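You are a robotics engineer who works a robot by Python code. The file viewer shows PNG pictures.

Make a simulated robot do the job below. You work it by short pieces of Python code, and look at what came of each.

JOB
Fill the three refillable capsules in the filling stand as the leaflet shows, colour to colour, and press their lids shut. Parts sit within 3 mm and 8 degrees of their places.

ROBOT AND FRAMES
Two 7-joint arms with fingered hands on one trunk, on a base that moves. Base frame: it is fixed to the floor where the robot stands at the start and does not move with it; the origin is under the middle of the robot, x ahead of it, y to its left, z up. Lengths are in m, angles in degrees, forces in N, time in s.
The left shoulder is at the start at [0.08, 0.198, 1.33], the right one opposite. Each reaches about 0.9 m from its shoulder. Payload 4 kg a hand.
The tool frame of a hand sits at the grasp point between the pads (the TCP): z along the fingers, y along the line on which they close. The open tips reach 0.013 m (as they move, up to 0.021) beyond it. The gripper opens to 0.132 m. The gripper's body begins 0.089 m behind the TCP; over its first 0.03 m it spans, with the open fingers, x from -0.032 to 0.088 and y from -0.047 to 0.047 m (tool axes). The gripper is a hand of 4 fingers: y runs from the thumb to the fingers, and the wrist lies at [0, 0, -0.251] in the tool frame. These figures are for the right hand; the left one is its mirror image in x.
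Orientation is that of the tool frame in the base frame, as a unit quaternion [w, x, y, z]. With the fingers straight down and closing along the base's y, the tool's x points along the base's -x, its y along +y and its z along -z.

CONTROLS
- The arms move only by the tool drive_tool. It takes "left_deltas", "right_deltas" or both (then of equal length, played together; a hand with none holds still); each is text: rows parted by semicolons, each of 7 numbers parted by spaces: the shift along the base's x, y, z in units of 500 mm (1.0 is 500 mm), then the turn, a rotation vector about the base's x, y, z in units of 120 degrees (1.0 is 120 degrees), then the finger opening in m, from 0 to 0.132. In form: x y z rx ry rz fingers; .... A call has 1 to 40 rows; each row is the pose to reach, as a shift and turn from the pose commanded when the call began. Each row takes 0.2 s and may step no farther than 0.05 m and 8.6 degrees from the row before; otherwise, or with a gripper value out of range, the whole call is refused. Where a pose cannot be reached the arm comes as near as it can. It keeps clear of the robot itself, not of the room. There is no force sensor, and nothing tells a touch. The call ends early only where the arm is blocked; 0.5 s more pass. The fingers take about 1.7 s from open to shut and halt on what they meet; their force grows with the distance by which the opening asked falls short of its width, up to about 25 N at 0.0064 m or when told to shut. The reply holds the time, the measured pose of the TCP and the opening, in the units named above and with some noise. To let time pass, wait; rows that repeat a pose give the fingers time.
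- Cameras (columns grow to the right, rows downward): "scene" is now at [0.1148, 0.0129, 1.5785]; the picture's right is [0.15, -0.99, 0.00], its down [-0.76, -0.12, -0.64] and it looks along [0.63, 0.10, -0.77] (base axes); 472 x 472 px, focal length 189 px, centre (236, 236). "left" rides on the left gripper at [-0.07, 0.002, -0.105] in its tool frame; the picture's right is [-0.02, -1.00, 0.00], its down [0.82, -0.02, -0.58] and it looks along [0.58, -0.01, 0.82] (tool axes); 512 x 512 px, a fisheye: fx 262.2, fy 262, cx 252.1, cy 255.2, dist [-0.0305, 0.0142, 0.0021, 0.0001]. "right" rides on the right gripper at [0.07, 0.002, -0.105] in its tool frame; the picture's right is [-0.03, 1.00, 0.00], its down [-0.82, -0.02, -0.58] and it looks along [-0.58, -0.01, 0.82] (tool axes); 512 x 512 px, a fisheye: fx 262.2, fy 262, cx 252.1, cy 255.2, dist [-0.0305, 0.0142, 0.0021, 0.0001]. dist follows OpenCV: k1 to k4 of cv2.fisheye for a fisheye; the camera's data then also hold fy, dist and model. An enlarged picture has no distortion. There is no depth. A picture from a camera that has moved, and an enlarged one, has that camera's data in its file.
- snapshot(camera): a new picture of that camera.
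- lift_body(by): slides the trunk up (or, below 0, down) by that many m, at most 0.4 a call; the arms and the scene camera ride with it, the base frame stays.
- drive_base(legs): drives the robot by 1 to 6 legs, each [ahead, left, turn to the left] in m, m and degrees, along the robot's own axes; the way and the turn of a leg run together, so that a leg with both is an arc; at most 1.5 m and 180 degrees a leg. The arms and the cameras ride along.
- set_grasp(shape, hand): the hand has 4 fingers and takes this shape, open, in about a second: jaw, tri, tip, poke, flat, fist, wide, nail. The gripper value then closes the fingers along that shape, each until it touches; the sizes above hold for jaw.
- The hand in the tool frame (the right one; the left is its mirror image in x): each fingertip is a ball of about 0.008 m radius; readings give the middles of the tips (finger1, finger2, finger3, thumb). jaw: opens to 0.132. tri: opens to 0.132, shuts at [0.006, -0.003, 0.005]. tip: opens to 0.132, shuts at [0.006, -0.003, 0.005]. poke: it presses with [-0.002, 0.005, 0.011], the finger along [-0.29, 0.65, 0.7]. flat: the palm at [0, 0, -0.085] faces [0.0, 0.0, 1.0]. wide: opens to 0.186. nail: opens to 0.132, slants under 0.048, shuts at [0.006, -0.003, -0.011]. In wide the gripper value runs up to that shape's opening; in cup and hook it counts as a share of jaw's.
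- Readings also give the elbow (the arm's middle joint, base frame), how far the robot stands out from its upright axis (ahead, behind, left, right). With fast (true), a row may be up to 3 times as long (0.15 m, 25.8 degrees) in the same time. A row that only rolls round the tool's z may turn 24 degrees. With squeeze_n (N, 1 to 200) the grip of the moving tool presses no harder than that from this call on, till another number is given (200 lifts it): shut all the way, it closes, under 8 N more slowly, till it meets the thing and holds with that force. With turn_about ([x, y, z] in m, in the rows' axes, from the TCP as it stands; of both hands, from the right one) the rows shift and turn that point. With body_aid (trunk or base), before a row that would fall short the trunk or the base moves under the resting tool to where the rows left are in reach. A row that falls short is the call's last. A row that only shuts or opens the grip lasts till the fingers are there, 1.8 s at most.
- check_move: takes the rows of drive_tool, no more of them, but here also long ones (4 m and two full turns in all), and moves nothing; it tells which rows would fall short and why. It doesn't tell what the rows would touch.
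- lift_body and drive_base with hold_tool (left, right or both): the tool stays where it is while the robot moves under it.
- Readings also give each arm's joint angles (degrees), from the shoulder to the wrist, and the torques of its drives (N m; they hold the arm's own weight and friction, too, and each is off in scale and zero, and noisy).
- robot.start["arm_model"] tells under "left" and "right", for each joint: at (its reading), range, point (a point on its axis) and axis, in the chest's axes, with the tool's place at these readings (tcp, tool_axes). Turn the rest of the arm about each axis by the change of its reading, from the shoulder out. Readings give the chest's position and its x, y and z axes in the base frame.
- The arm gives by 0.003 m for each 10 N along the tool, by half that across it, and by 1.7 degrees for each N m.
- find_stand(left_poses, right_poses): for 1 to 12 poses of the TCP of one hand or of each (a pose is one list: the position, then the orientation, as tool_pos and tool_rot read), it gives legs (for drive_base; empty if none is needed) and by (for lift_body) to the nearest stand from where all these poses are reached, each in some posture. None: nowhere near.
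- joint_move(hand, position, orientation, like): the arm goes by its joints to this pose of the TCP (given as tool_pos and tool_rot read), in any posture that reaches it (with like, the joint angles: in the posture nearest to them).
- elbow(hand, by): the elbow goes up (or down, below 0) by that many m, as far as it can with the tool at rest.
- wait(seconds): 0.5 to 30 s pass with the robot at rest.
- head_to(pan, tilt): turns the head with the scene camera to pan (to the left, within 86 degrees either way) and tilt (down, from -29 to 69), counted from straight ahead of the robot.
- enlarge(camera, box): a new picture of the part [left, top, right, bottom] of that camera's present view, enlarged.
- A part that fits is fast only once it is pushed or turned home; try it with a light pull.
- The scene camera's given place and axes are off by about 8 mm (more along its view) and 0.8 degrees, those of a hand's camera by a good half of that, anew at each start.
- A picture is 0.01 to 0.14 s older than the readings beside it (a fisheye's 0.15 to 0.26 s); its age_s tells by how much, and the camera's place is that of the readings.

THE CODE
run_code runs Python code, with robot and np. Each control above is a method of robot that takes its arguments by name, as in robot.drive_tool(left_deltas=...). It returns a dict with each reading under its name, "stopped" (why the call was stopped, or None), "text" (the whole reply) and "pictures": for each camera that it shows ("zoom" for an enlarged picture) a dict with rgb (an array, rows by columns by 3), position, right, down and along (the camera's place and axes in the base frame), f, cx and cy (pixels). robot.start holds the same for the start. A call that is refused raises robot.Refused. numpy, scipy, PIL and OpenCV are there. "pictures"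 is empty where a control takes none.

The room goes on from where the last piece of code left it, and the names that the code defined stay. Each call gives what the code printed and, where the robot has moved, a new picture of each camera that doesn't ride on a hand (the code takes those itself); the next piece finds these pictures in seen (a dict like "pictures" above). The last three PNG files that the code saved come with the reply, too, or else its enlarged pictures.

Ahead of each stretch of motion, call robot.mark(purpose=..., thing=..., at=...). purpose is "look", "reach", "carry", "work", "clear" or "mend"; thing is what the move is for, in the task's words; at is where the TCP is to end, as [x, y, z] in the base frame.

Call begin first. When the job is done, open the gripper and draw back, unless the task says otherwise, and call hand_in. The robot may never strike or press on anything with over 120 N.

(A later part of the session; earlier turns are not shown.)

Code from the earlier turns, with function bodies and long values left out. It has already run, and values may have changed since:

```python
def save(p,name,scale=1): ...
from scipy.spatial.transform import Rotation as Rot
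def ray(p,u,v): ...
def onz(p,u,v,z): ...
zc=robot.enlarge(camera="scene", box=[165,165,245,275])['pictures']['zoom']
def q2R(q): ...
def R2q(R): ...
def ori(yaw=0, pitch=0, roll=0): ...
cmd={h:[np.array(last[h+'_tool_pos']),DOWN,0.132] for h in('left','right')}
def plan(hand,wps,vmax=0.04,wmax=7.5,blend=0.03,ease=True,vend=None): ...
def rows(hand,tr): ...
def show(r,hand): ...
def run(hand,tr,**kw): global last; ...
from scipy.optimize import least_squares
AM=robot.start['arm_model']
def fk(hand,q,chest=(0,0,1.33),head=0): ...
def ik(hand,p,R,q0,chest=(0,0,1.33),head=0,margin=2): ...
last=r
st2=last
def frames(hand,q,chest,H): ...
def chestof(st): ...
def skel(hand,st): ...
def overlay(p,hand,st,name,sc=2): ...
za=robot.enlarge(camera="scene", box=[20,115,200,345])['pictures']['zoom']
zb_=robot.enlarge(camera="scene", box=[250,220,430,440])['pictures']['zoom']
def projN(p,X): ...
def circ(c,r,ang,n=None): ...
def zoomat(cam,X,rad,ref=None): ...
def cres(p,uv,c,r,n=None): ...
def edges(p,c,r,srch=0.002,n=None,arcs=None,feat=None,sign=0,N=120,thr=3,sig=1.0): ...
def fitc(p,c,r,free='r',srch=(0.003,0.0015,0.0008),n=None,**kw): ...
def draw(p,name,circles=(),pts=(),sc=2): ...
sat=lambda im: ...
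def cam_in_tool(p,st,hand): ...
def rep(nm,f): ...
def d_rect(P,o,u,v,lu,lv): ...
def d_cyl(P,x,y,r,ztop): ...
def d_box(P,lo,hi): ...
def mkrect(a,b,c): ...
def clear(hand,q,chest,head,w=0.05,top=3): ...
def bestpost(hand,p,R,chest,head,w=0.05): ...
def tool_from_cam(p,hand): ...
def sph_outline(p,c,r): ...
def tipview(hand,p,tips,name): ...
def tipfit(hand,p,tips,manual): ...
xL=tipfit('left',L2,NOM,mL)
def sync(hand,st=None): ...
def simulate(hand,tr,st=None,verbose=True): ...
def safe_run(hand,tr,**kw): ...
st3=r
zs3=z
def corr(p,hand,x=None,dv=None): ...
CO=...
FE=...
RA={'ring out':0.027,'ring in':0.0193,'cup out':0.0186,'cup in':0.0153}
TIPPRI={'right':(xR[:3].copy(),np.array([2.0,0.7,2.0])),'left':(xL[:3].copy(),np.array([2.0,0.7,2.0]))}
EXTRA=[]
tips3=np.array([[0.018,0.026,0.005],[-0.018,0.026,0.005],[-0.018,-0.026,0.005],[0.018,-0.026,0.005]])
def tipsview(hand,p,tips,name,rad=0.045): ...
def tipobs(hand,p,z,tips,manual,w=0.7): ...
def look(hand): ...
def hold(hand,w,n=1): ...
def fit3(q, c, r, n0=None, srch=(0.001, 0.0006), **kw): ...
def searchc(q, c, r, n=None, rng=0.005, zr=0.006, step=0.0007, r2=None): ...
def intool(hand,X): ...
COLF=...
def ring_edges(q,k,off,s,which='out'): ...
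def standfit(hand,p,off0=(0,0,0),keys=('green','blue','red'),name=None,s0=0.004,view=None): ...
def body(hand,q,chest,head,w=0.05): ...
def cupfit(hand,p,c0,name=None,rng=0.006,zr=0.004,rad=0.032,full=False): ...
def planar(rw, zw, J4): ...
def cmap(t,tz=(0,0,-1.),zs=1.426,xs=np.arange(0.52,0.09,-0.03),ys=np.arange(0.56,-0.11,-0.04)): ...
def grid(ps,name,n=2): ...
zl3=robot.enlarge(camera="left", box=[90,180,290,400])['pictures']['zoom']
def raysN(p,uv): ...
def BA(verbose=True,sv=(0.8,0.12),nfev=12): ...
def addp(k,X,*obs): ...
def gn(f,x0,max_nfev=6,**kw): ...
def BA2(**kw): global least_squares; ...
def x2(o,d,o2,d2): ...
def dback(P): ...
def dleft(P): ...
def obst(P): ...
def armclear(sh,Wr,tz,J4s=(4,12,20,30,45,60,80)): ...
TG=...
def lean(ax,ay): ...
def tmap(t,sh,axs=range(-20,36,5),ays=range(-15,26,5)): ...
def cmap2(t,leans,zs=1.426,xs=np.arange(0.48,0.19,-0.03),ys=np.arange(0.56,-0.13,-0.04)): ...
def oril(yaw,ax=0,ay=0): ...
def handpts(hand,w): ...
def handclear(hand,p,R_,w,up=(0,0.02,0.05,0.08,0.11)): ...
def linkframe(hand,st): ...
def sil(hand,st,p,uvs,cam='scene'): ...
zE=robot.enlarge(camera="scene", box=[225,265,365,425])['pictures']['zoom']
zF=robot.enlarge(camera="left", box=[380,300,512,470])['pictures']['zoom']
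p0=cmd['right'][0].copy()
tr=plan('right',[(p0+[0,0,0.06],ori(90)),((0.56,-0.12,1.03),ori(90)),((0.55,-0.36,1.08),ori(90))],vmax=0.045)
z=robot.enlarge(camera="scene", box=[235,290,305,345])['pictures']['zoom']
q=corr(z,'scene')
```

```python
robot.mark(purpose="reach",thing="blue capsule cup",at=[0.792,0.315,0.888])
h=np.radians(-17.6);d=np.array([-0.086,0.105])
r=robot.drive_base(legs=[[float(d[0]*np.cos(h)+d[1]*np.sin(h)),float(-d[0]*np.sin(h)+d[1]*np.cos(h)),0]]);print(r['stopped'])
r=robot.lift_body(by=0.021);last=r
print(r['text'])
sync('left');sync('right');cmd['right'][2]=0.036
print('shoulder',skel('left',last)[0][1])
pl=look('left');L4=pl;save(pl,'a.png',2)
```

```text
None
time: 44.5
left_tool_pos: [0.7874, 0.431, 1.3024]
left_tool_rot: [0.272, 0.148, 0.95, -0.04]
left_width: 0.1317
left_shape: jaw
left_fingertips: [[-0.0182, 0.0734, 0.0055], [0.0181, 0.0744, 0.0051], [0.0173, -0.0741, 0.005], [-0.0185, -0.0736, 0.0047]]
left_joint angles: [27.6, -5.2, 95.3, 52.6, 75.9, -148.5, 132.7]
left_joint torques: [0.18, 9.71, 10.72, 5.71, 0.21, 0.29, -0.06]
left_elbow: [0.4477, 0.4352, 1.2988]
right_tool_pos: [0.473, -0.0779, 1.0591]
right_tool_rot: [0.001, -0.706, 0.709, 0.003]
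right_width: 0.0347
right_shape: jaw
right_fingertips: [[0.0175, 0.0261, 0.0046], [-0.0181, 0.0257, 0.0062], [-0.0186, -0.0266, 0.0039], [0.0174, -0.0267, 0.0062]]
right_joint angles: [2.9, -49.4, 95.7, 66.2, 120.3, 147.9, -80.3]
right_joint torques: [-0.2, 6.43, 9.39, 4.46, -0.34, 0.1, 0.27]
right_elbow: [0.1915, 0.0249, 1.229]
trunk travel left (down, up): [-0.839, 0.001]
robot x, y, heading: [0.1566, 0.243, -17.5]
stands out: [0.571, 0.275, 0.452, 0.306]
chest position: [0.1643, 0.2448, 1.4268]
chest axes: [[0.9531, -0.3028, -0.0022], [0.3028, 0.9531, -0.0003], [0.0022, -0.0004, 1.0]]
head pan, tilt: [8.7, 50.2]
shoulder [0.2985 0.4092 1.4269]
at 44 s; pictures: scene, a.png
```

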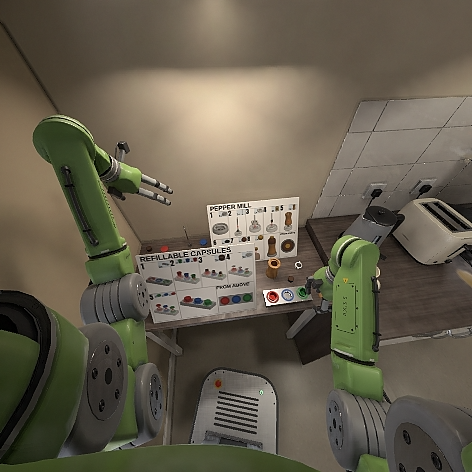

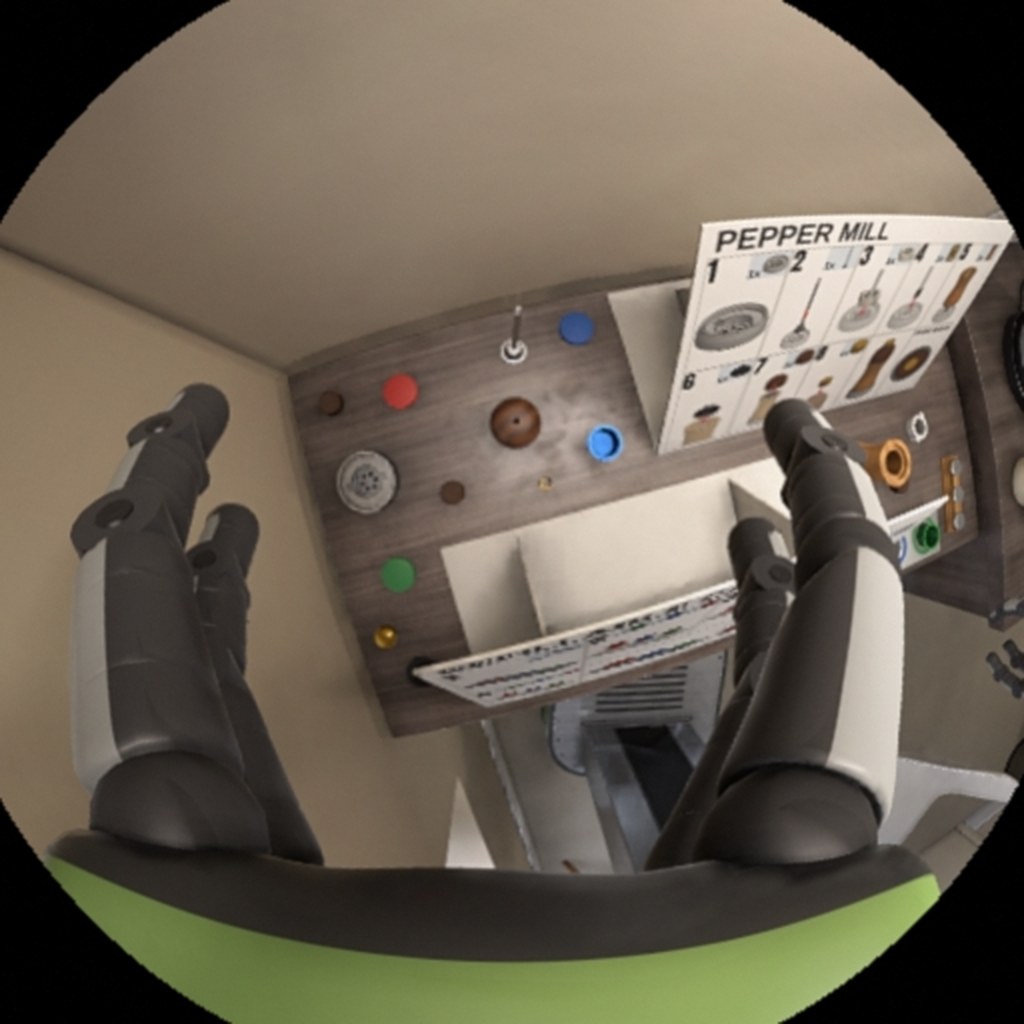

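```python
def body(hand,q,chest,head,w=0.05):
    p,Rm,pts=fk(hand,q,chest,head);S=[]
    def seg(a,b,r,n,nm):
        for s in np.linspace(0,1,n): S.append((a+(b-a)*s,r,nm))
    seg(pts[2],pts[3],0.06,4,'upper');seg(pts[3],pts[4],0.056,4,'elbow');seg(pts[4],pts[5],0.041,20,'fore');S.append((pts[5],0.053,'wrist'))
    P0,r,nm=handpts(hand,w)
    return S+[(p+Rm@a,b,c) for a,b,c in zip(P0,r,nm)]
def both(trL,trR,check=True,**kw):
    global last
    n=max(len(trL),len(trR));trL=trL+[trL[-1]]*(n-len(trL));trR=trR+[trR[-1]]*(n-len(trR))
    a=dict(left_deltas=rows('left',trL),right_deltas=rows('right',trR))
    c=robot.check_move(**a)
    if not c['text'].startswith('every row'): print(c['text']);raise RuntimeError('not in reach')
    r=robot.drive_tool(**a,**kw);last=r
    cmd['left']=list(trL[-1]);cmd['right']=list(trR[-1]);show(r,'left');show(r,'right')
    if r['stopped']: print(r['stopped'])
    return r
zl4=zoomat('left',FE['cup blue'],0.03,pl);q=corr(zl4,'left');c=searchc(q,FE['cup blue'],RA['cup in'],r2=RA['cup out'],zr=0);print(rep('blue cup',fitc(q,c,RA['cup in'],srch=(0.001,0.0006)))[0])
RB=oril(-105,14,4)
trL=plan('left',[((0.80,0.35,1.15),oril(-70,-8,4),0.06),((0.795,0.322,1.02),oril(-100,8,4),0.036),((0.792,0.315,0.945),RB,0.036)],vmax=0.035)
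simulate('left',trL)
trF=trL+[(np.array(TG['blue cup'])+[0,0,z],RB,0.036) for z in(0.03,0.01,0,-0.005)]
simulate('left',trF,verbose=False)
print(robot.check_move(left_deltas=rows('left',trF))['text'])
```

```text
blue cup [0.7928 0.3119 0.888 ] r 0.01529 120 sd 0.043
[0.7928 0.3119 0.888 ]
0 [0.7877 0.427  1.2932] [  27.   -5.   94.   53.   76. -149.  131.] 0.0 0.0 [(0.126, 'lwall', 'finger'), (0.145, 'back', 'tip')]
1 [0.7893 0.4169 1.2745] [  25.   -4.   91.   52.   77. -151.  126.] 0.0 0.0 [(0.133, 'leaf', 'tip'), (0.138, 'back', 'tip')]
2 [0.7909 0.4069 1.2559] [  24.   -2.   88.   51.   77. -152.  122.] 0.0 0.0 [(0.115, 'leaf', 'tip'), (0.131, 'back', 'finger')]
3 [0.7925 0.3969 1.2373] [  22.   -1.   85.   51.   77. -154.  117.] 0.0 0.0 [(0.098, 'leaf', 'tip'), (0.126, 'back', 'finger')]
4 [0.7941 0.3869 1.2186] [  20.    1.   82.   50.   77. -155.  113.] 0.0 0.0 [(0.084, 'leaf', 'tip'), (0.121, 'back', 'finger')]
5 [0.7957 0.3769 1.2   ] [  18.    3.   78.   50.   76. -156.  109.] 0.0 0.0 [(0.073, 'leaf', 'tip'), (0.118, 'back', 'finger')]
6 [0.7973 0.3669 1.1814] [  16.    5.   74.   50.   75. -157.  104.] 0.0 0.0 [(0.062, 'leaf', 'finger'), (0.117, 'back', 'finger')]
7 [0.7988 0.3566 1.1607] [  14.    7.   69.   50.   74. -158.   99.] 0.0 0.0 [(0.053, 'leaf', 'finger'), (0.116, 'back', 'finger')]
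8 [0.7992 0.3483 1.1385] [  12.    9.   64.   51.   73. -158.   94.] 0.0 0.0 [(0.049, 'leaf', 'finger'), (0.103, 'pep', 'tip')]
9 [0.7986 0.3424 1.1145] [  12.   12.   58.   50.   74. -158.   88.] 0.0 0.0 [(0.043, 'leaf', 'finger'), (0.088, 'pep', 'tip')]
10 [0.7976 0.3366 1.0876] [  12.   15.   52.   50.   73. -157.   82.] 0.0 0.0 [(0.041, 'leaf', 'finger'), (0.073, 'pep', 'finger')]
11 [0.7966 0.3308 1.0607] [  11.   19.   45.   50.   72. -155.   74.] 0.0 0.0 [(0.049, 'leaf', 'finger'), (0.058, 'pep', 'finger')]
12 [0.7955 0.325  1.0326] [  11.   23.   36.   49.   69. -152.   66.] 0.0 0.0 [(0.042, 'pep', 'finger'), (0.045, 'leaf', 'elbow')]
13 [0.7943 0.3206 1.0032] [  10.   27.   28.   48.   65. -147.   58.] 0.0 0.0 [(0.029, 'pep', 'finger'), (0.03, 'leaf', 'elbow')]
14 [0.7931 0.3175 0.9723] [  10.   32.   20.   46.   60. -141.   50.] 0.0 0.0 [(0.016, 'leaf', 'elbow'), (0.021, 'pep', 'finger')]
15 [0.7923 0.3157 0.953 ] [  10.   35.   15.   43.   57. -136.   45.] 0.0 0.0 [(0.009, 'leaf', 'elbow'), (0.02, 'pep', 'finger')]
16 [0.792 0.315 0.945] [  10.   37.   13.   42.   55. -133.   43.] 0.0 0.0 [(0.006, 'leaf', 'elbow'), (0.02, 'pep', 'finger')]
worst (0.006, 'leaf', 'elbow', 16)
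worst (-0.013, 'leaf', 'fore', 19)
every row is in reach
left fingertips at the last pose, as now bent (base frame): [[0.855, 0.279, 0.865], [0.863, 0.313, 0.86], [0.724, 0.353, 0.892], [0.716, 0.318, 0.897]]
at 44 s; pictures: scene, 167_zoom.png
```

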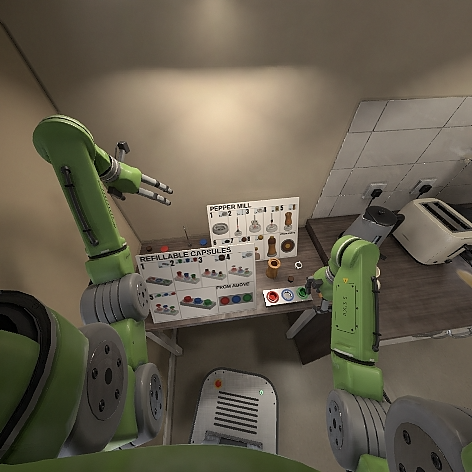

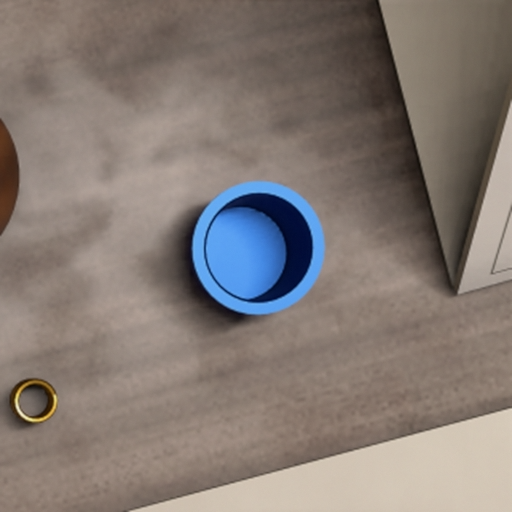

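```python
c,H=chestof(st2);q=np.array(st2['right_joint angles'])
for s in np.linspace(0,1,15)[1:]:
    q,e1,e2=ik('right',np.array(st2['right_tool_pos'])*(1-s)+np.array(st3['right_tool_pos'])*s,ori(-17.7+107.7*s),q,c,-17.7,margin=1)
print('model',q.round(0),'real',st3['right_joint angles'])
def ikJ4(hand,p,R_,J4,q0,st=None):
    st=st or last;c,H=chestof(st);hd=np.degrees(np.arctan2(H[1,0],H[0,0]));Rm=R_.as_matrix();rg=np.array(AM[hand]['range'])
    def f(q):
        pp,RR,_=fk(hand,q,c,hd);return np.r_[(pp-p)*1000,np.degrees(Rot.from_matrix(RR@Rm.T).as_rotvec())*3,(q[3]-J4)*0.05]
    s=least_squares(f,np.clip(q0,rg[:,0]+1.1,rg[:,1]-1.1),bounds=(rg[:,0]+1,rg[:,1]-1));return s.x,np.linalg.norm(s.fun[:3])
def jsim(hand,q1,w=0.036,st=None,n=12):
    st=st or last;c,H=chestof(st);hd=np.degrees(np.arctan2(H[1,0],H[0,0]));q0=np.array(st[hand+'_joint angles'])
    for s in np.linspace(0,1,n):
        q=q0+(q1-q0)*s;print('%.2f'%s,fk(hand,q,c,hd)[0],clear(hand,q,c,hd,w,2))
for z in [1.03,0.98,0.945,0.92,0.888]:
    for J4 in [4,12]:
        q,e=ikJ4('left',np.array([0.792,0.314,z]),RB,J4,[10,20,60,5,50,-120,40]);c,H=chestof(last);print(z,q.round(0),round(e,1),clear('left',q,c,-17.6,0.036,2))
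```

```text
model [  1.  -1.  63.  33. 141. 117. -58.] real [0.9, -1.1, 62.6, 34.4, 140.3, 118.0, -58.3]
1.03 [  10.   30.   56.    4.   53. -130.   41.] 0.0 [(0.026, 'pep', 'finger'), (0.063, 'leaf', 'finger')]
1.03 [  10.   29.   52.   12.   57. -136.   45.] 0.0 [(0.026, 'pep', 'finger'), (0.063, 'leaf', 'finger')]
0.98 [  10.   32.   48.    4.   47. -120.   34.] 0.0 [(0.016, 'pep', 'finger'), (0.064, 'leaf', 'elbow')]
0.98 [  10.   30.   45.   12.   50. -125.   37.] 0.0 [(0.016, 'pep', 'finger'), (0.053, 'leaf', 'elbow')]
0.945 [  10.   34.   41.    4.   43. -113.   30.] 0.0 [(0.02, 'pep', 'finger'), (0.046, 'leaf', 'elbow')]
0.945 [  10.   33.   37.   12.   46. -118.   33.] 0.0 [(0.02, 'pep', 'finger'), (0.036, 'leaf', 'elbow')]
0.92 [  10.   38.   34.    4.   40. -108.   27.] 0.0 [(0.023, 'pep', 'finger'), (0.033, 'leaf', 'fore')]
0.92 [  10.   36.   31.   12.   43. -112.   29.] 0.0 [(0.023, 'pep', 'finger'), (0.024, 'leaf', 'fore')]
0.888 [  10.   45.   21.    4.   37. -100.   22.] 0.0 [(0.018, 'leaf', 'fore'), (0.019, 'pep', 'cam')]
0.888 [  10.   42.   19.   12.   39. -105.   25.] 0.0 [(0.008, 'leaf', 'fore'), (0.019, 'pep', 'cam')]
at 44 s; pictures: none, as the robot has not moved
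```

```python
trL=plan('left',[((0.795,0.385,1.225),oril(-42,-20,4),0.036)],vmax=0.035)
trR=plan('right',[((0.53,-0.27,1.04),ori(90),0.036)],vmax=0.035)
print(len(trL),len(trR));simulate('right',trR,verbose=False);qm=simulate('left',trL,verbose=False)
qh,e=ikJ4('left',np.array([0.7925,0.313,0.95]),RB,3.5,[10,20,60,5,50,-120,40]);print(qh)
fake=dict(last);fake['left_joint angles']=qm
jsim('left',qh,st=fake)
```

```text
8 8
worst (0.033, 'mug', 'tip', 7)
worst (0.105, 'leaf', 'tip', 7)
[   9.5081   34.2985   41.8175    3.5      43.314  -113.8106   30.2469]
0.00 [0.795 0.385 1.225] [(0.105, 'leaf', 'tip'), (0.143, 'back', 'finger')]
0.09 [0.8045 0.3758 1.1971] [(0.091, 'leaf', 'finger'), (0.127, 'back', 'finger')]
0.18 [0.8123 0.3669 1.1695] [(0.082, 'leaf', 'finger'), (0.113, 'back', 'finger')]
0.27 [0.8182 0.3584 1.1424] [(0.072, 'leaf', 'finger'), (0.103, 'back', 'finger')]
0.36 [0.8223 0.3502 1.1157] [(0.067, 'leaf', 'finger'), (0.092, 'pep', 'tip')]
0.45 [0.8243 0.3427 1.0895] [(0.067, 'leaf', 'finger'), (0.075, 'pep', 'tip')]
0.55 [0.8244 0.3357 1.0639] [(0.062, 'pep', 'tip'), (0.07, 'shaft', 'finger')]
0.64 [0.8223 0.3295 1.0391] [(0.05, 'pep', 'tip'), (0.055, 'shaft', 'finger')]
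0.73 [0.8181 0.324  1.0151] [(0.041, 'pep', 'tip'), (0.045, 'shaft', 'finger')]
0.82 [0.8117 0.3194 0.9922] [(0.033, 'pep', 'finger'), (0.043, 'shaft', 'finger')]
0.91 [0.8032 0.3157 0.9704] [(0.025, 'pep', 'finger'), (0.054, 'leaf', 'elbow')]
1.00 [0.7925 0.313  0.95  ] [(0.018, 'pep', 'finger'), (0.049, 'leaf', 'elbow')]
at 44 s; pictures: none, as the robot has not moved
```

```python
robot.mark(purpose="reach",thing="blue capsule cup",at=[0.792,0.314,0.888])
r=both(trL,trR)
ph=np.array([0.79,0.317,0.955]);qh,e=ikJ4('left',ph,RB,3.5,qh)
r=robot.joint_move(hand='left',position=ph.tolist(),orientation=R2q(RB),like=qh.round(1).tolist());last=r
cmd['left'][0]=ph;cmd['left'][1]=RB;show(r,'left');print(r['chest position'],r['trunk travel left (down, up)'])
pl=look('left');L5=pl;save(pl,'a.png',2)
z=robot.enlarge(camera="scene", box=[110,190,270,350])['pictures']['zoom'];save(z,'b.png',2)
```

```text
t 47.6 stopped None
left pos [0.7937, 0.3875, 1.2261] cmd [0.795 0.385 1.225] rot err [-0.21 -0.33  0.43] w 0.036
 joints [17.0, -1.4, 88.0, 48.2, 67.7, -152.2, 114.9] elbow [0.46, 0.4073, 1.2739] tq [-0.4, 11.22, 10.85, 5.88, -0.03, 0.28, -0.13]
 tips [[-0.018, 0.0258, 0.0045], [0.0185, 0.0261, 0.0051], [0.0174, -0.0262, 0.0052], [-0.0182, -0.026, 0.005]]
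t 47.6 stopped None
right pos [0.5301, -0.2696, 1.0396] cmd [ 0.53 -0.27  1.04] rot err [ 0.   -0.   -0.24] w 0.0347
 joints [23.1, -2.5, 71.9, 40.5, 124.8, 141.9, -95.9] elbow [0.2989, -0.075, 1.224] tq [-0.31, 18.77, 9.92, 4.41, -0.17, -0.08, 0.32]
 tips [[0.0175, 0.0261, 0.0046], [-0.0181, 0.0257, 0.0062], [-0.0186, -0.0266, 0.0039], [0.0174, -0.0267, 0.0062]]
t 49.6 stopped None
left pos [0.7896, 0.3173, 0.9557] cmd [0.79  0.317 0.955] rot err [ 0.04 -0.02  0.17] w 0.0359
 joints [10.0, 29.5, 42.6, 14.0, 48.4, -123.0, 35.6] elbow [0.5488, 0.376, 1.2603] tq [0.13, 16.26, 11.41, 6.32, 0.06, -0.05, -0.14]
 tips [[-0.018, 0.0258, 0.0045], [0.0185, 0.0261, 0.0051], [0.0174, -0.0262, 0.0052], [-0.0182, -0.026, 0.005]]
[0.1635, 0.2431, 1.4196] [-0.824, 0.016]
at 50 s; pictures: scene, a.png, b.png
```

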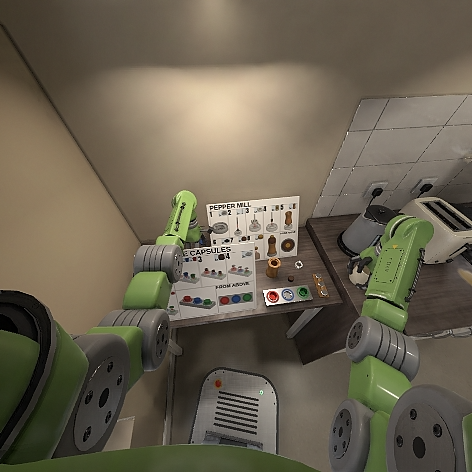

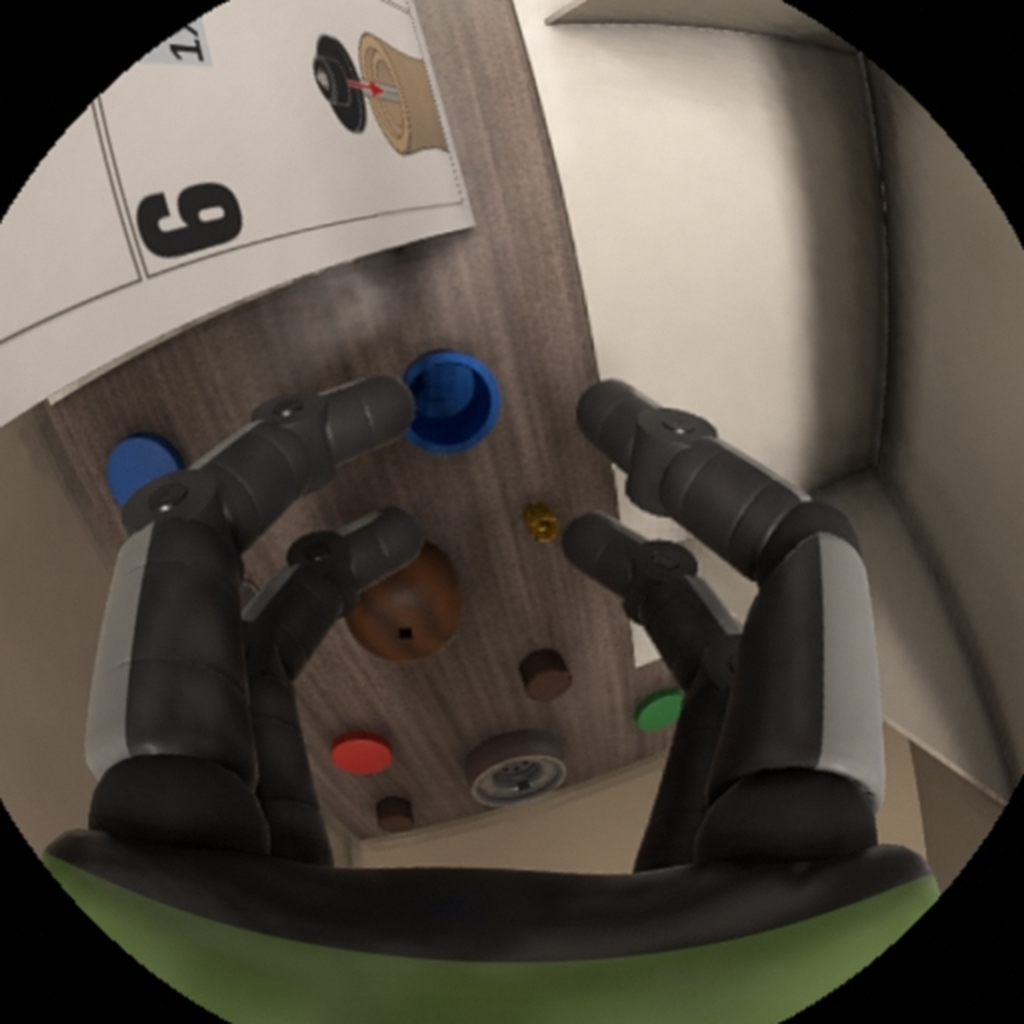

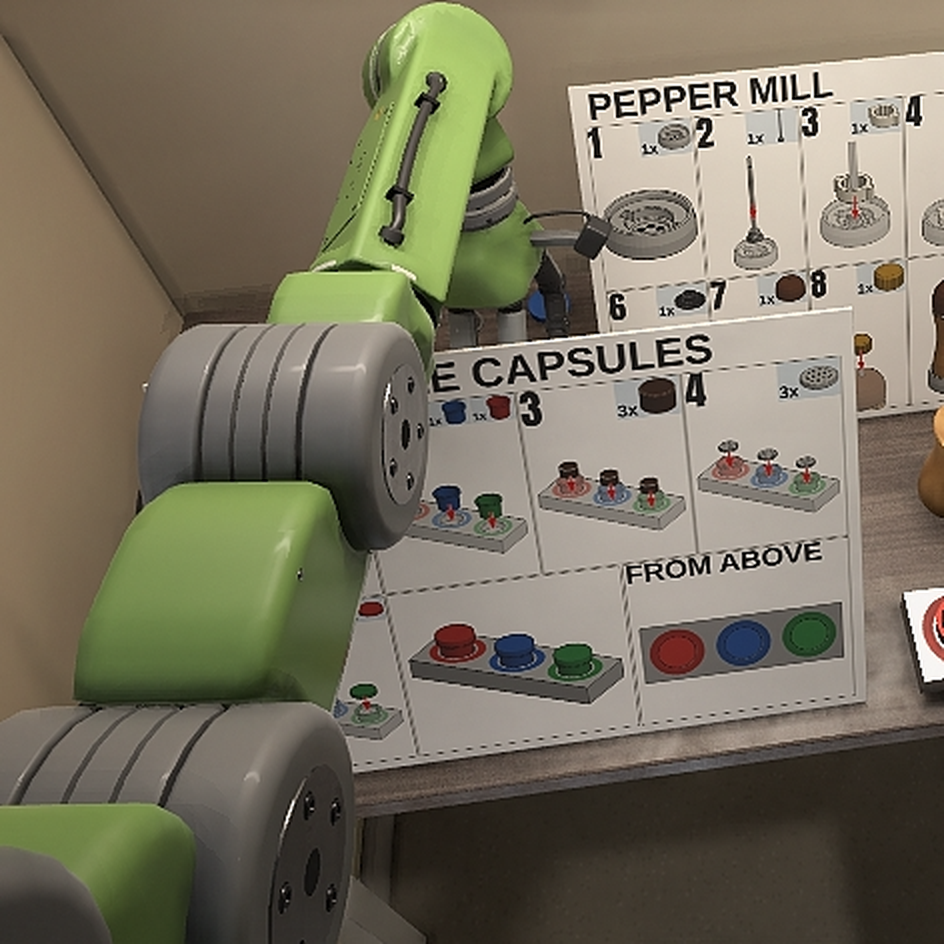

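```python
st5=last
zt=tipsview('left',pl,tips3,'a.png')
Z5=[zoomat('left',FE[k],rad,pl) for k,rad in [('lid red',0.028),('lid green',0.028),('lid blue',0.028),('puckA',0.022)]]
def bright(z,g=1.8):
    z=dict(z);z['rgb']=np.clip(np.asarray(z['rgb']).astype(float)*g,0,255);return z
grid([bright(z) for z in Z5],'b.png')
g=cupfit('left',pl,FE['cup blue'],'c.png')
```

```text
cup [0.7905 0.3145 0.891 ] r 0.01516 93 sd 0.022
at 50 s; pictures: a.png, b.png, c.png
```

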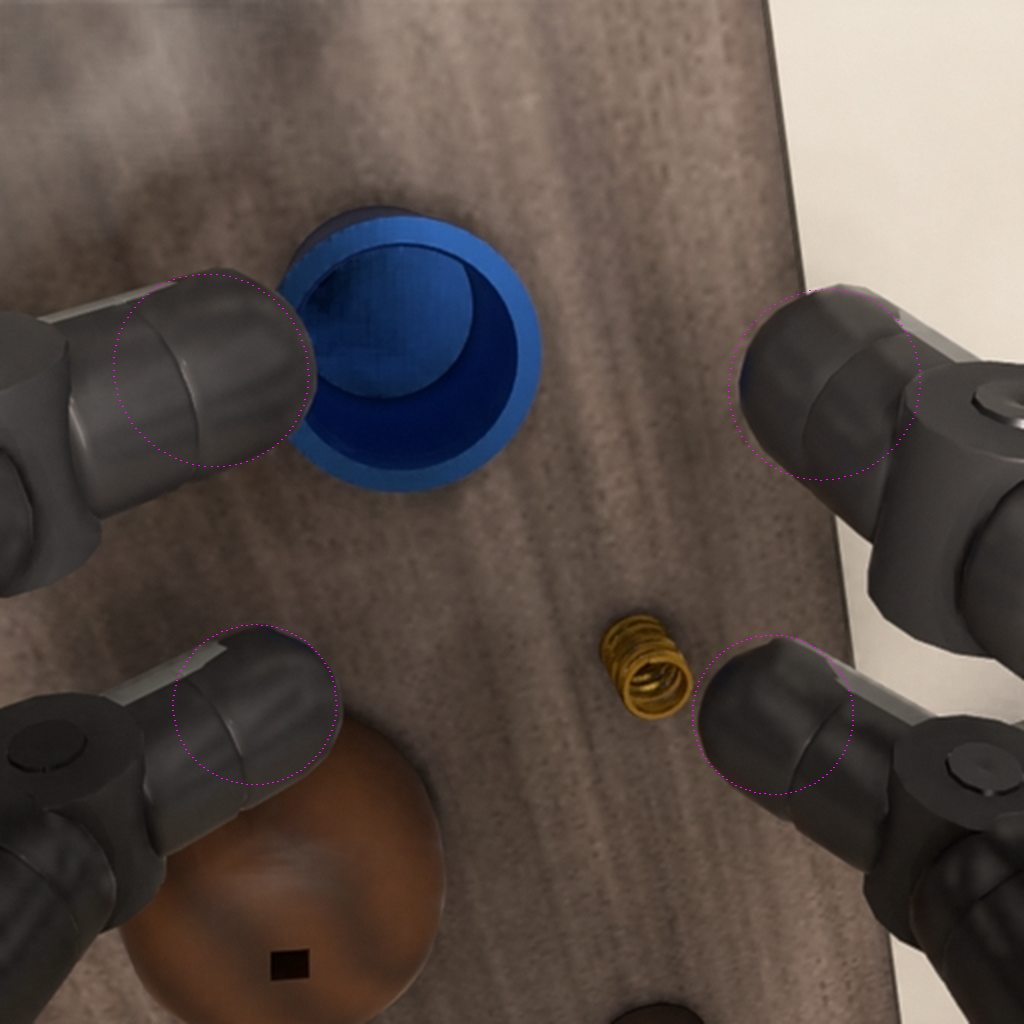

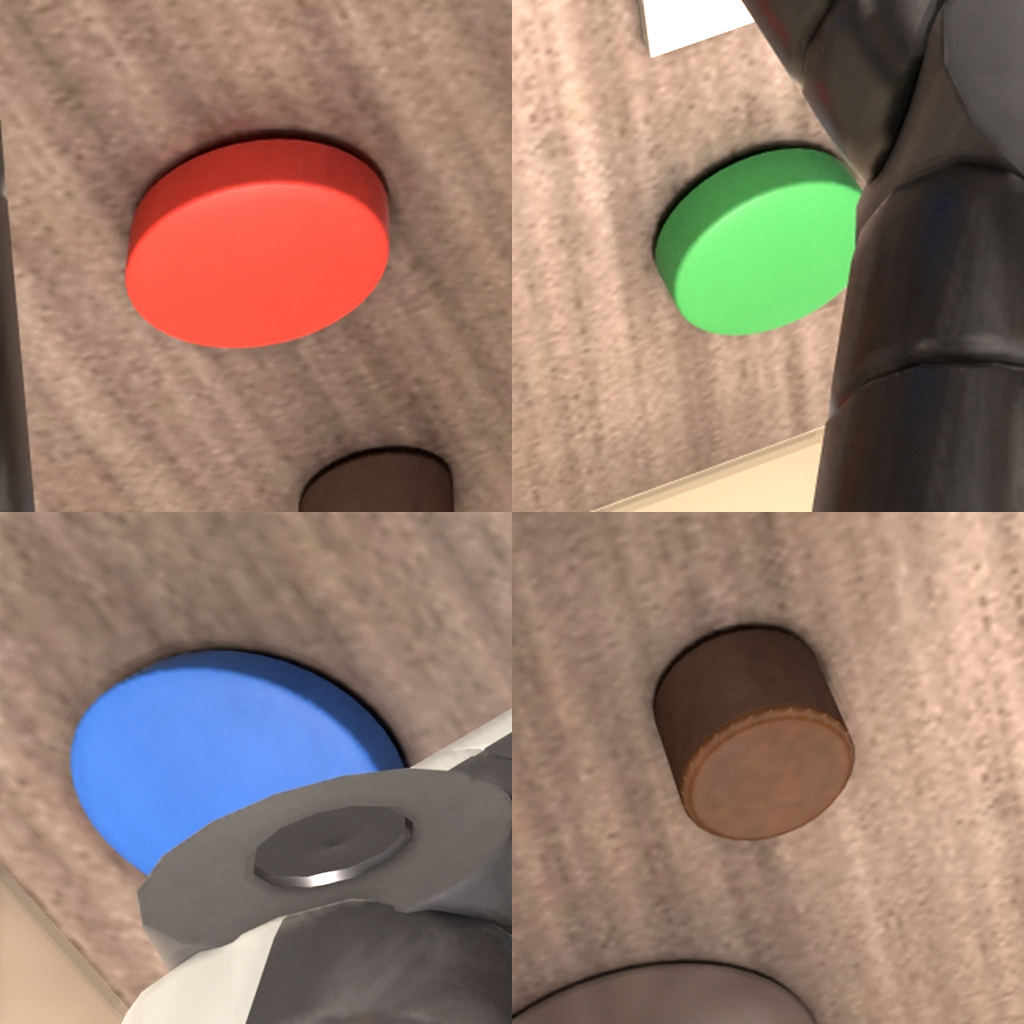

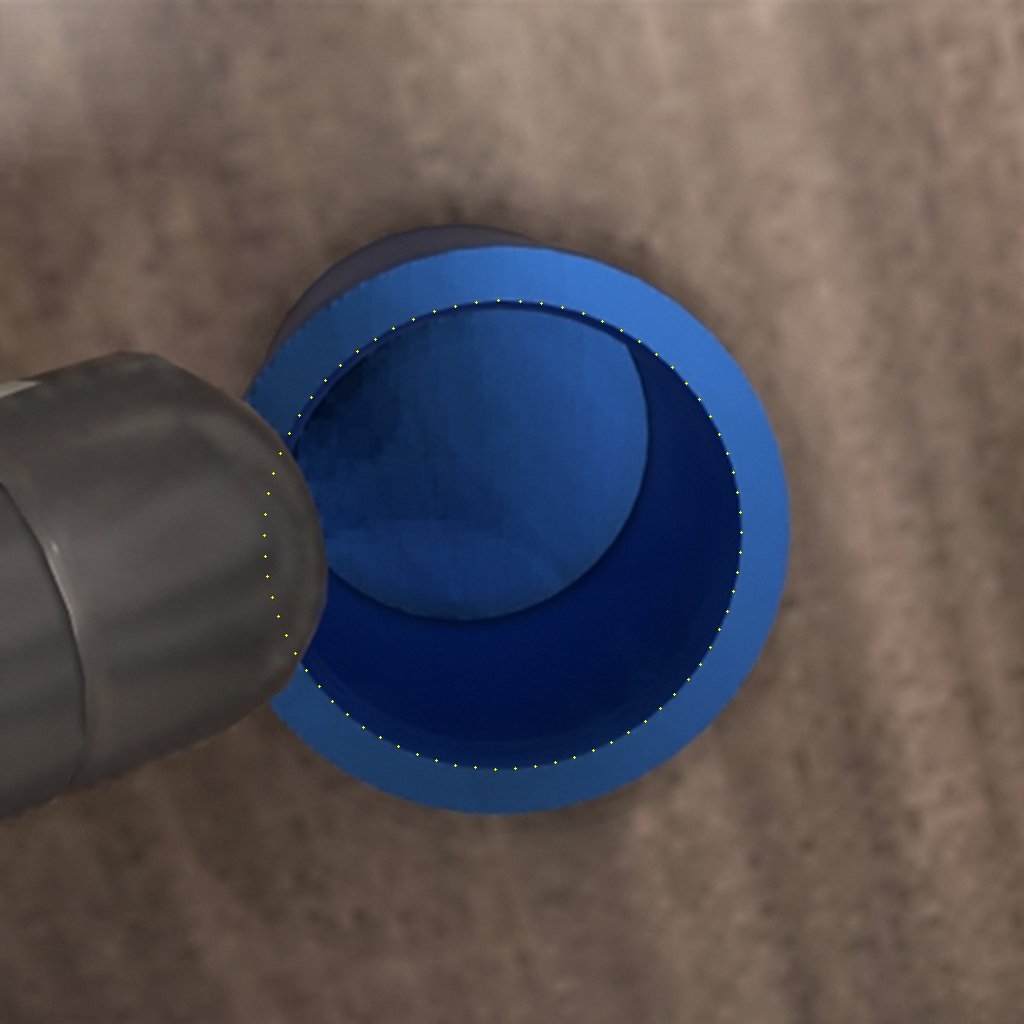

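```python
m5=[[(258,624),(290,632),(322,660),(342,705),(335,742),(315,768)],[(215,268),(250,276),(285,304),(312,345),(316,385),(300,420),(280,443)],
    [(840,285),(800,295),(765,325),(743,362),(740,395),(757,432),(790,465)],[(775,637),(742,648),(712,675),(698,715),(706,748),(735,780)]]
EXTRA.append(tipobs('left',pl,zt,tips3,m5));TIPPRI['left']=(xL[:3].copy(),np.array([3.0,1.5,3.0]))
zb5=zoomat('left',FE['cup blue'],0.032,pl);q=corr(zb5,'left')
for rn in ['cup in','cup out']:
    ff=fitc(q,g[0],RA[rn],free='z',srch=(0.0006,0.0005));CO.append(('left','L5','cup blue',rn,zb5,ff[2]))
    q4=corr(zl4,'left');ff=fitc(q4,[0.7928,0.3119,0.888],RA[rn],srch=(0.0008,0.0006));CO.append(('left','L4','cup blue',rn,zl4,ff[2]))
addp('dome',None,('left','L5',zt,(145,482.3)),('left','L4',L4,(258,210.5)))
addp('foot corner',None,('left','L5',Z5[1],(139,57)),('left','L3',zl3,(288,295.5)),('left','L4',L4,(220.5,274.3)))
addp('pep BL',None,('left','L5',L5,(237.3,113.7)),('left','L3',zl3,(492,208.5)),('left','L4',zl4,(458,294)))
addp('leafTL',None,('left','L4',L4,(206.5,335.5)));addp('pepTL',None,('left','L4',L4,(351.7,113.5)))
addp('shaft',None,('left','L4',L4,(259,154.3)))
dv=BA2()
q=corr(Z5[0],'left',dv=dv[('left','L5')])
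ft=rep('lid top',fitc(q,onz(q,257,265,0.872),0.0185,arcs=[(-40,130)],feat=COLF['red'],sign=-1,srch=(0.002,0.001)))
for z in [0.861,0.863,0.865,0.867]:
    rep('lid bottom',fitc(q,np.r_[ft[0][:2],z],0.0185,arcs=[(150,320)],feat=COLF['red'],sign=-1,srch=(0.003,0.001)))
q=corr(Z5[3],'left',dv=dv[('left','L5')])
fp=rep('puck top',fitc(q,onz(q,256,263,0.878),0.013,arcs=[(10,160)],srch=(0.001,0.0006)))
for z in [0.859,0.861,0.863]:
    rep('puck bottom',fitc(q,np.r_[fp[0][:2],z],0.013,arcs=[(190,340)],srch=(0.002,0.001)))
```

```text
rms 0.5922055424504747
right [-5.2775  3.74    7.3142 -0.1307 -0.1087  0.1054] sd [0.37 0.25 0.61 0.06 0.06 0.1 ]
left [ 2.5445 -2.7062  5.143  -0.0334  0.4276 -0.111 ] sd [0.46 0.3  0.7  0.1  0.13 0.1 ]
scene [-4.3533  8.7648  4.1063  0.5212 -0.0705 -0.1438] sd [2.07 1.93 1.18 0.14 0.15 0.1 ]
('left', 'L0') [ 0.56 -0.53  0.29 -0.06 -0.04  0.03]
('left', 'L1') [-0.06 -0.41 -0.53 -0.01 -0.03 -0.03]
('left', 'L2') [-1.13  0.05  0.05  0.05  0.21  0.03]
('left', 'L3') [ 0.39 -0.57  0.37 -0.06 -0.03  0.02]
('left', 'L4') [-0.1   0.39  0.1   0.04  0.02  0.06]
('left', 'L5') [ 0.58 -0.32  0.18 -0.04 -0.04 -0.08]
('right', 'R0') [-2.51 -0.34  0.39 -0.05 -0.13  0.  ]
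('right', 'R2') [-3.22 -0.24 -0.46  0.02  0.04  0.03]
('right', 'R3') [ 0.98  0.34 -0.02 -0.    0.04 -0.03]
('right', 'R4') [ 0.78  0.27  0.83 -0.13 -0.04 -0.01]
('right', 'R5') [ 0.79  1.02  0.85  0.07 -0.06 -0.06]
('right', 'R6') [-0.52 -0.27 -1.03 -0.06  0.01 -0.01]
('right', 'R7') [ 0.91  0.57 -1.17 -0.01 -0.04 -0.01]
('scene', 'S0') [ 0.37  0.28 -1.15 -0.04 -0.02  0.04]
('scene', 'S2') [ 0.07  0.07 -0.09  0.02 -0.02 -0.01]
('scene', 'S2b') [-0.39  0.    0.52 -0.02  0.01  0.01]
('scene', 'S3') [-0.14 -0.17  0.47  0.05  0.01 -0.03]
ring green [ 0.5605 -0.1082  0.8867] [0.4 0.4 0.7]
ring blue [ 0.5618 -0.0426  0.8866] [0.4 0.4 0.7]
ring red [0.5631 0.0231 0.8865] [0.4 0.4 0.7]
cup green [ 0.7161 -0.2222  0.8869] [0.6 0.5 0.8]
cup red [ 0.8024 -0.2111  0.8867] [0.7 0.6 0.9]
sieve0 [ 0.5509 -0.2054  0.8778] [0.5 0.5 0.8]
sieve1 [ 0.5907 -0.2099  0.8779] [0.5 0.5 0.8]
sieve2 [ 0.6302 -0.2142  0.878 ] [0.6 0.6 0.9]
pepTL [0.9125 0.2567 1.1256] [0.6 0.6 1.1]
pepTR [ 0.9082 -0.1631  1.1257] [0.9 0.8 1.1]
leafTR [0.6784 0.0954 1.1265] [0.9 0.7 1.2]
leafTL [0.6901 0.5154 1.1224] [1.  1.  1.3]
leafBR [0.5312 0.0964 0.8662] [0.8 0.7 1.3]
lid blue [0.9221 0.3037 0.8713] [1.  0.8 2. ]
lid red [0.9072 0.5064 0.8707] [1.2 1.3 2.5]
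shaft [0.9154 0.3772 1.0133] [0.8 0.7 1.3]
dome [0.8373 0.3983 0.8972] [0.8 0.8 1.3]
cup blue [0.792  0.3146 0.8897] [0.7 0.6 1.1]
foot corner [0.7311 0.5124 0.8643] [1.  1.3 1.6]
pep BL [0.7633 0.2576 0.8676] [0.7 0.8 2.2]
{'ring out': 0.02681, 'ring in': 0.01915, 'cup out': 0.0184, 'cup in': 0.01519}
lid top [0.9058 0.5048 0.872 ] r 0.01848 57 sd 0.068
lid bottom [0.9079 0.5097 0.861 ] r 0.01891 56 sd 0.040
lid bottom [0.9068 0.5072 0.863 ] r 0.01873 56 sd 0.039
lid bottom [0.9057 0.5047 0.865 ] r 0.01854 56 sd 0.039
lid bottom [0.9046 0.5022 0.867 ] r 0.01835 56 sd 0.038
puck top [0.7855 0.4826 0.878 ] r 0.01263 50 sd 0.065
puck bottom [0.7853 0.4844 0.859 ] r 0.01290 50 sd 0.050
puck bottom [0.7854 0.4821 0.861 ] r 0.01278 50 sd 0.050
puck bottom [0.7855 0.4799 0.863 ] r 0.01265 50 sd 0.051
at 50 s; pictures: 182_zoom.png
```

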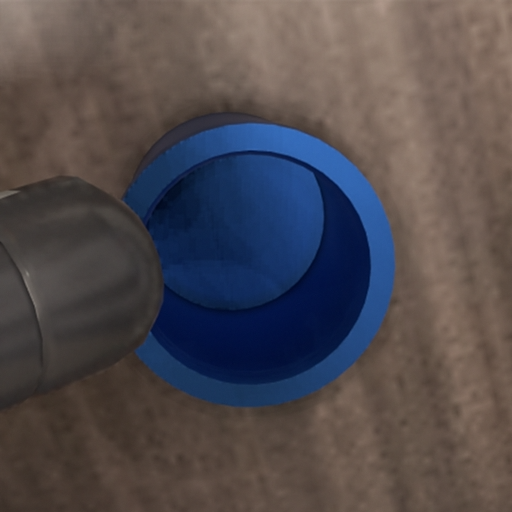

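```python
LEAF=mkrect((0.531,0.096,0.862),(0.542,0.515,0.862),(0.679,0.092,1.127))
PEP=mkrect((0.756,-0.163,0.862),(0.7615,0.2575,0.862),(0.9075,-0.166,1.127))
g=cupfit('left',pl,FE['cup blue'])
for ax in [12,14,16]:
    Rb=oril(-105,ax,4);c=g[0]+[0,0,-0.002]
    tr=plan('left',[(c+[0,0,0.03],Rb),(c,Rb)],vmax=0.016,blend=0.01)
    q=simulate('left',tr,verbose=False);print(ax,q.round(0))
    q,e=ikJ4('left',c,Rb,4,q);print('  J4=4',q.round(0),e.round(1),clear('left',q,chestof(last)[0],-17.6,0.036,2))
```

```text
cup [0.7912 0.3151 0.8895] r 0.01519 93 sd 0.024
worst (-0.004, 'leaf', 'fore', 6)
12 [  10.   35.   26.   17.   40. -109.   27.]
  J4=4 [  10.   37.   32.    4.   37. -101.   23.] 0.0 [(0.01, 'leaf', 'fore'), (0.021, 'pep', 'cam')]
worst (0.001, 'leaf', 'fore', 6)
14 [  10.   40.   20.   16.   41. -109.   27.]
  J4=4 [  10.   43.   24.    4.   37. -102.   23.] 0.0 [(0.015, 'leaf', 'fore'), (0.017, 'pep', 'cam')]
worst (0.007, 'leaf', 'elbow', 6)
16 [  10.   47.   12.   15.   40. -108.   26.]
  J4=4 [  10.   50.   14.    4.   37. -101.   23.] 0.0 [(0.014, 'pep', 'cam'), (0.021, 'leaf', 'elbow')]
at 50 s; pictures: 183_zoom.png
```

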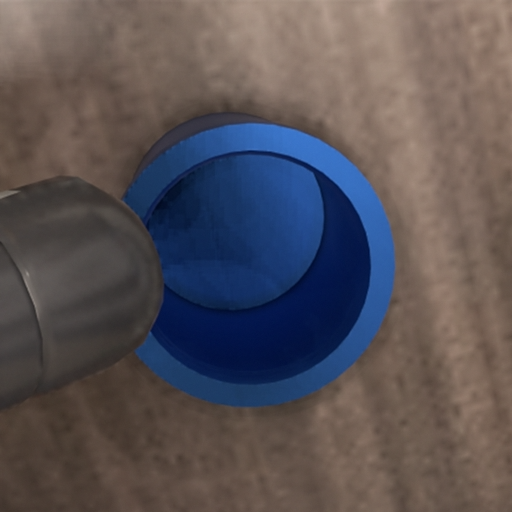

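```python
r=robot.lift_body(by=0.015,hold_tool='both');last=r;print(r['stopped'],r['left_joint angles'],r['trunk travel left (down, up)'])
r=robot.elbow(hand='left',by=0.03);last=r;show(r,'left');print(r['chest position'],r['trunk travel left (down, up)']);print(r['text'][-300:])
pl=look('left');g=cupfit('left',pl,FE['cup blue'])
for ax in [12,14,16]:
    Rb=oril(-105,ax,4);c=g[0]+[0,0,-0.002]
    tr=plan('left',[(c+[0,0,0.03],Rb),(c,Rb)],vmax=0.016,blend=0.01)
    q=simulate('left',tr,verbose=False);print(ax,q.round(0))
```

```text
None [10.1, 30.3, 41.2, 13.1, 47.3, -121.2, 34.3] [-0.84, 0.0]
t 51.2 stopped None
left pos [0.7894, 0.3175, 0.9545] cmd [0.7893 0.3167 0.956 ] rot err [ 0.04  0.1  -0.2 ] w 0.0359
 joints [10.0, 31.6, 42.4, 7.7, 44.9, -117.0, 31.6] elbow [0.5527, 0.3741, 1.279] tq [-0.32, 15.5, 11.65, 6.21, 0.09, -0.12, -0.13]
 tips [[-0.018, 0.0258, 0.0045], [0.0185, 0.0261, 0.0051], [0.0174, -0.0262, 0.0052], [-0.0182, -0.026, 0.005]]
[0.1646, 0.2423, 1.4322] [-0.84, 0.0]
0746, 1.2293]
trunk travel left (down, up): [-0.84, 0.0]
robot x, y, heading: [0.1566, 0.243, -17.5]
stands out: [0.691, 0.275, 0.356, 0.473]
chest position: [0.1646, 0.2423, 1.4322]
chest axes: [[0.9531, -0.3028, -0.0028], [0.3028, 0.9531, 0.0002], [0.0026, -0.001, 1.0]]
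head pan, tilt: [8.7, 50.2]
 cup [0.791  0.3154 0.8874] r 0.01519 98 sd 0.033
worst (0.005, 'leaf', 'fore', 6)
12 [  10.   37.   24.   12.   38. -103.   24.]
worst (0.011, 'leaf', 'fore', 6)
14 [  10.   43.   17.   12.   38. -103.   24.]
worst (0.013, 'pep', 'cam', 6)
16 [  10.   52.    4.   13.   38. -102.   23.]
at 51 s; pictures: scene, 187_zoom.png
```

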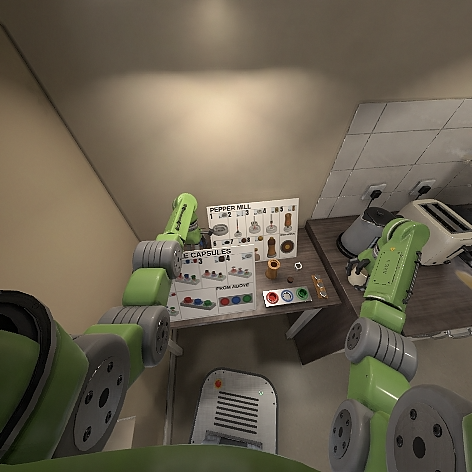

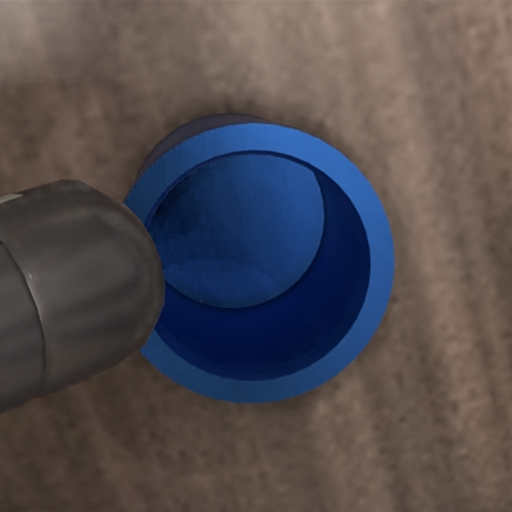

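```python
def nowclear(hand,w=None):
    c,H=chestof(last);hd=np.degrees(np.arctan2(H[1,0],H[0,0]));q=np.array(last[hand+'_joint angles'])
    c=c+(np.array(last[hand+'_tool_pos'])-fk(hand,q,c,hd)[0])
    print(' clear now',clear(hand,q,c,hd,w or cmd[hand][2],3),'trunk',last['trunk travel left (down, up)'])
Rb=oril(-106,15,4);cB=g[0]+[0,0,-0.007]-0.005*Rb.apply([0,0,1])
tr=plan('left',[(cB+[0,0,0.024],Rb)],vmax=0.014)
r=safe_run('left',tr);nowclear('left')
pl=look('left');g=cupfit('left',pl,FE['cup blue'],'a.png',rad=0.04)
cB=g[0]+[0,0,-0.007]-0.005*Rb.apply([0,0,1])
tr=plan('left',[(cB,Rb)],vmax=0.01);print(simulate('left',tr,verbose=False))
```

```text
t 52.6 stopped None
left pos [0.7945, 0.3155, 0.9091] cmd [0.7923 0.3158 0.9093] rot err [-0.05 -0.14  0.19] w 0.0359
 joints [10.1, 38.4, 28.6, 10.4, 42.3, -111.7, 27.5] elbow [0.5679, 0.3713, 1.2555] tq [-0.53, 16.15, 11.5, 6.34, 0.05, -0.12, -0.14]
 tips [[-0.018, 0.0258, 0.0045], [0.0185, 0.0261, 0.0051], [0.0174, -0.0262, 0.0052], [-0.0182, -0.026, 0.005]]
 clear now [(0.017, 'leaf', 'elbow'), (0.024, 'pep', 'palm'), (0.034, 'spring', 'tip')] trunk [-0.84, 0.0]
 cup [0.7902 0.3149 0.8867] r 0.01519 117 sd 0.019
worst (0.005, 'leaf', 'fore', 3)
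[   9.8097   43.2618   18.5266   11.7      39.7128 -106.5964   24.7272]
at 53 s; pictures: scene, a.png
```

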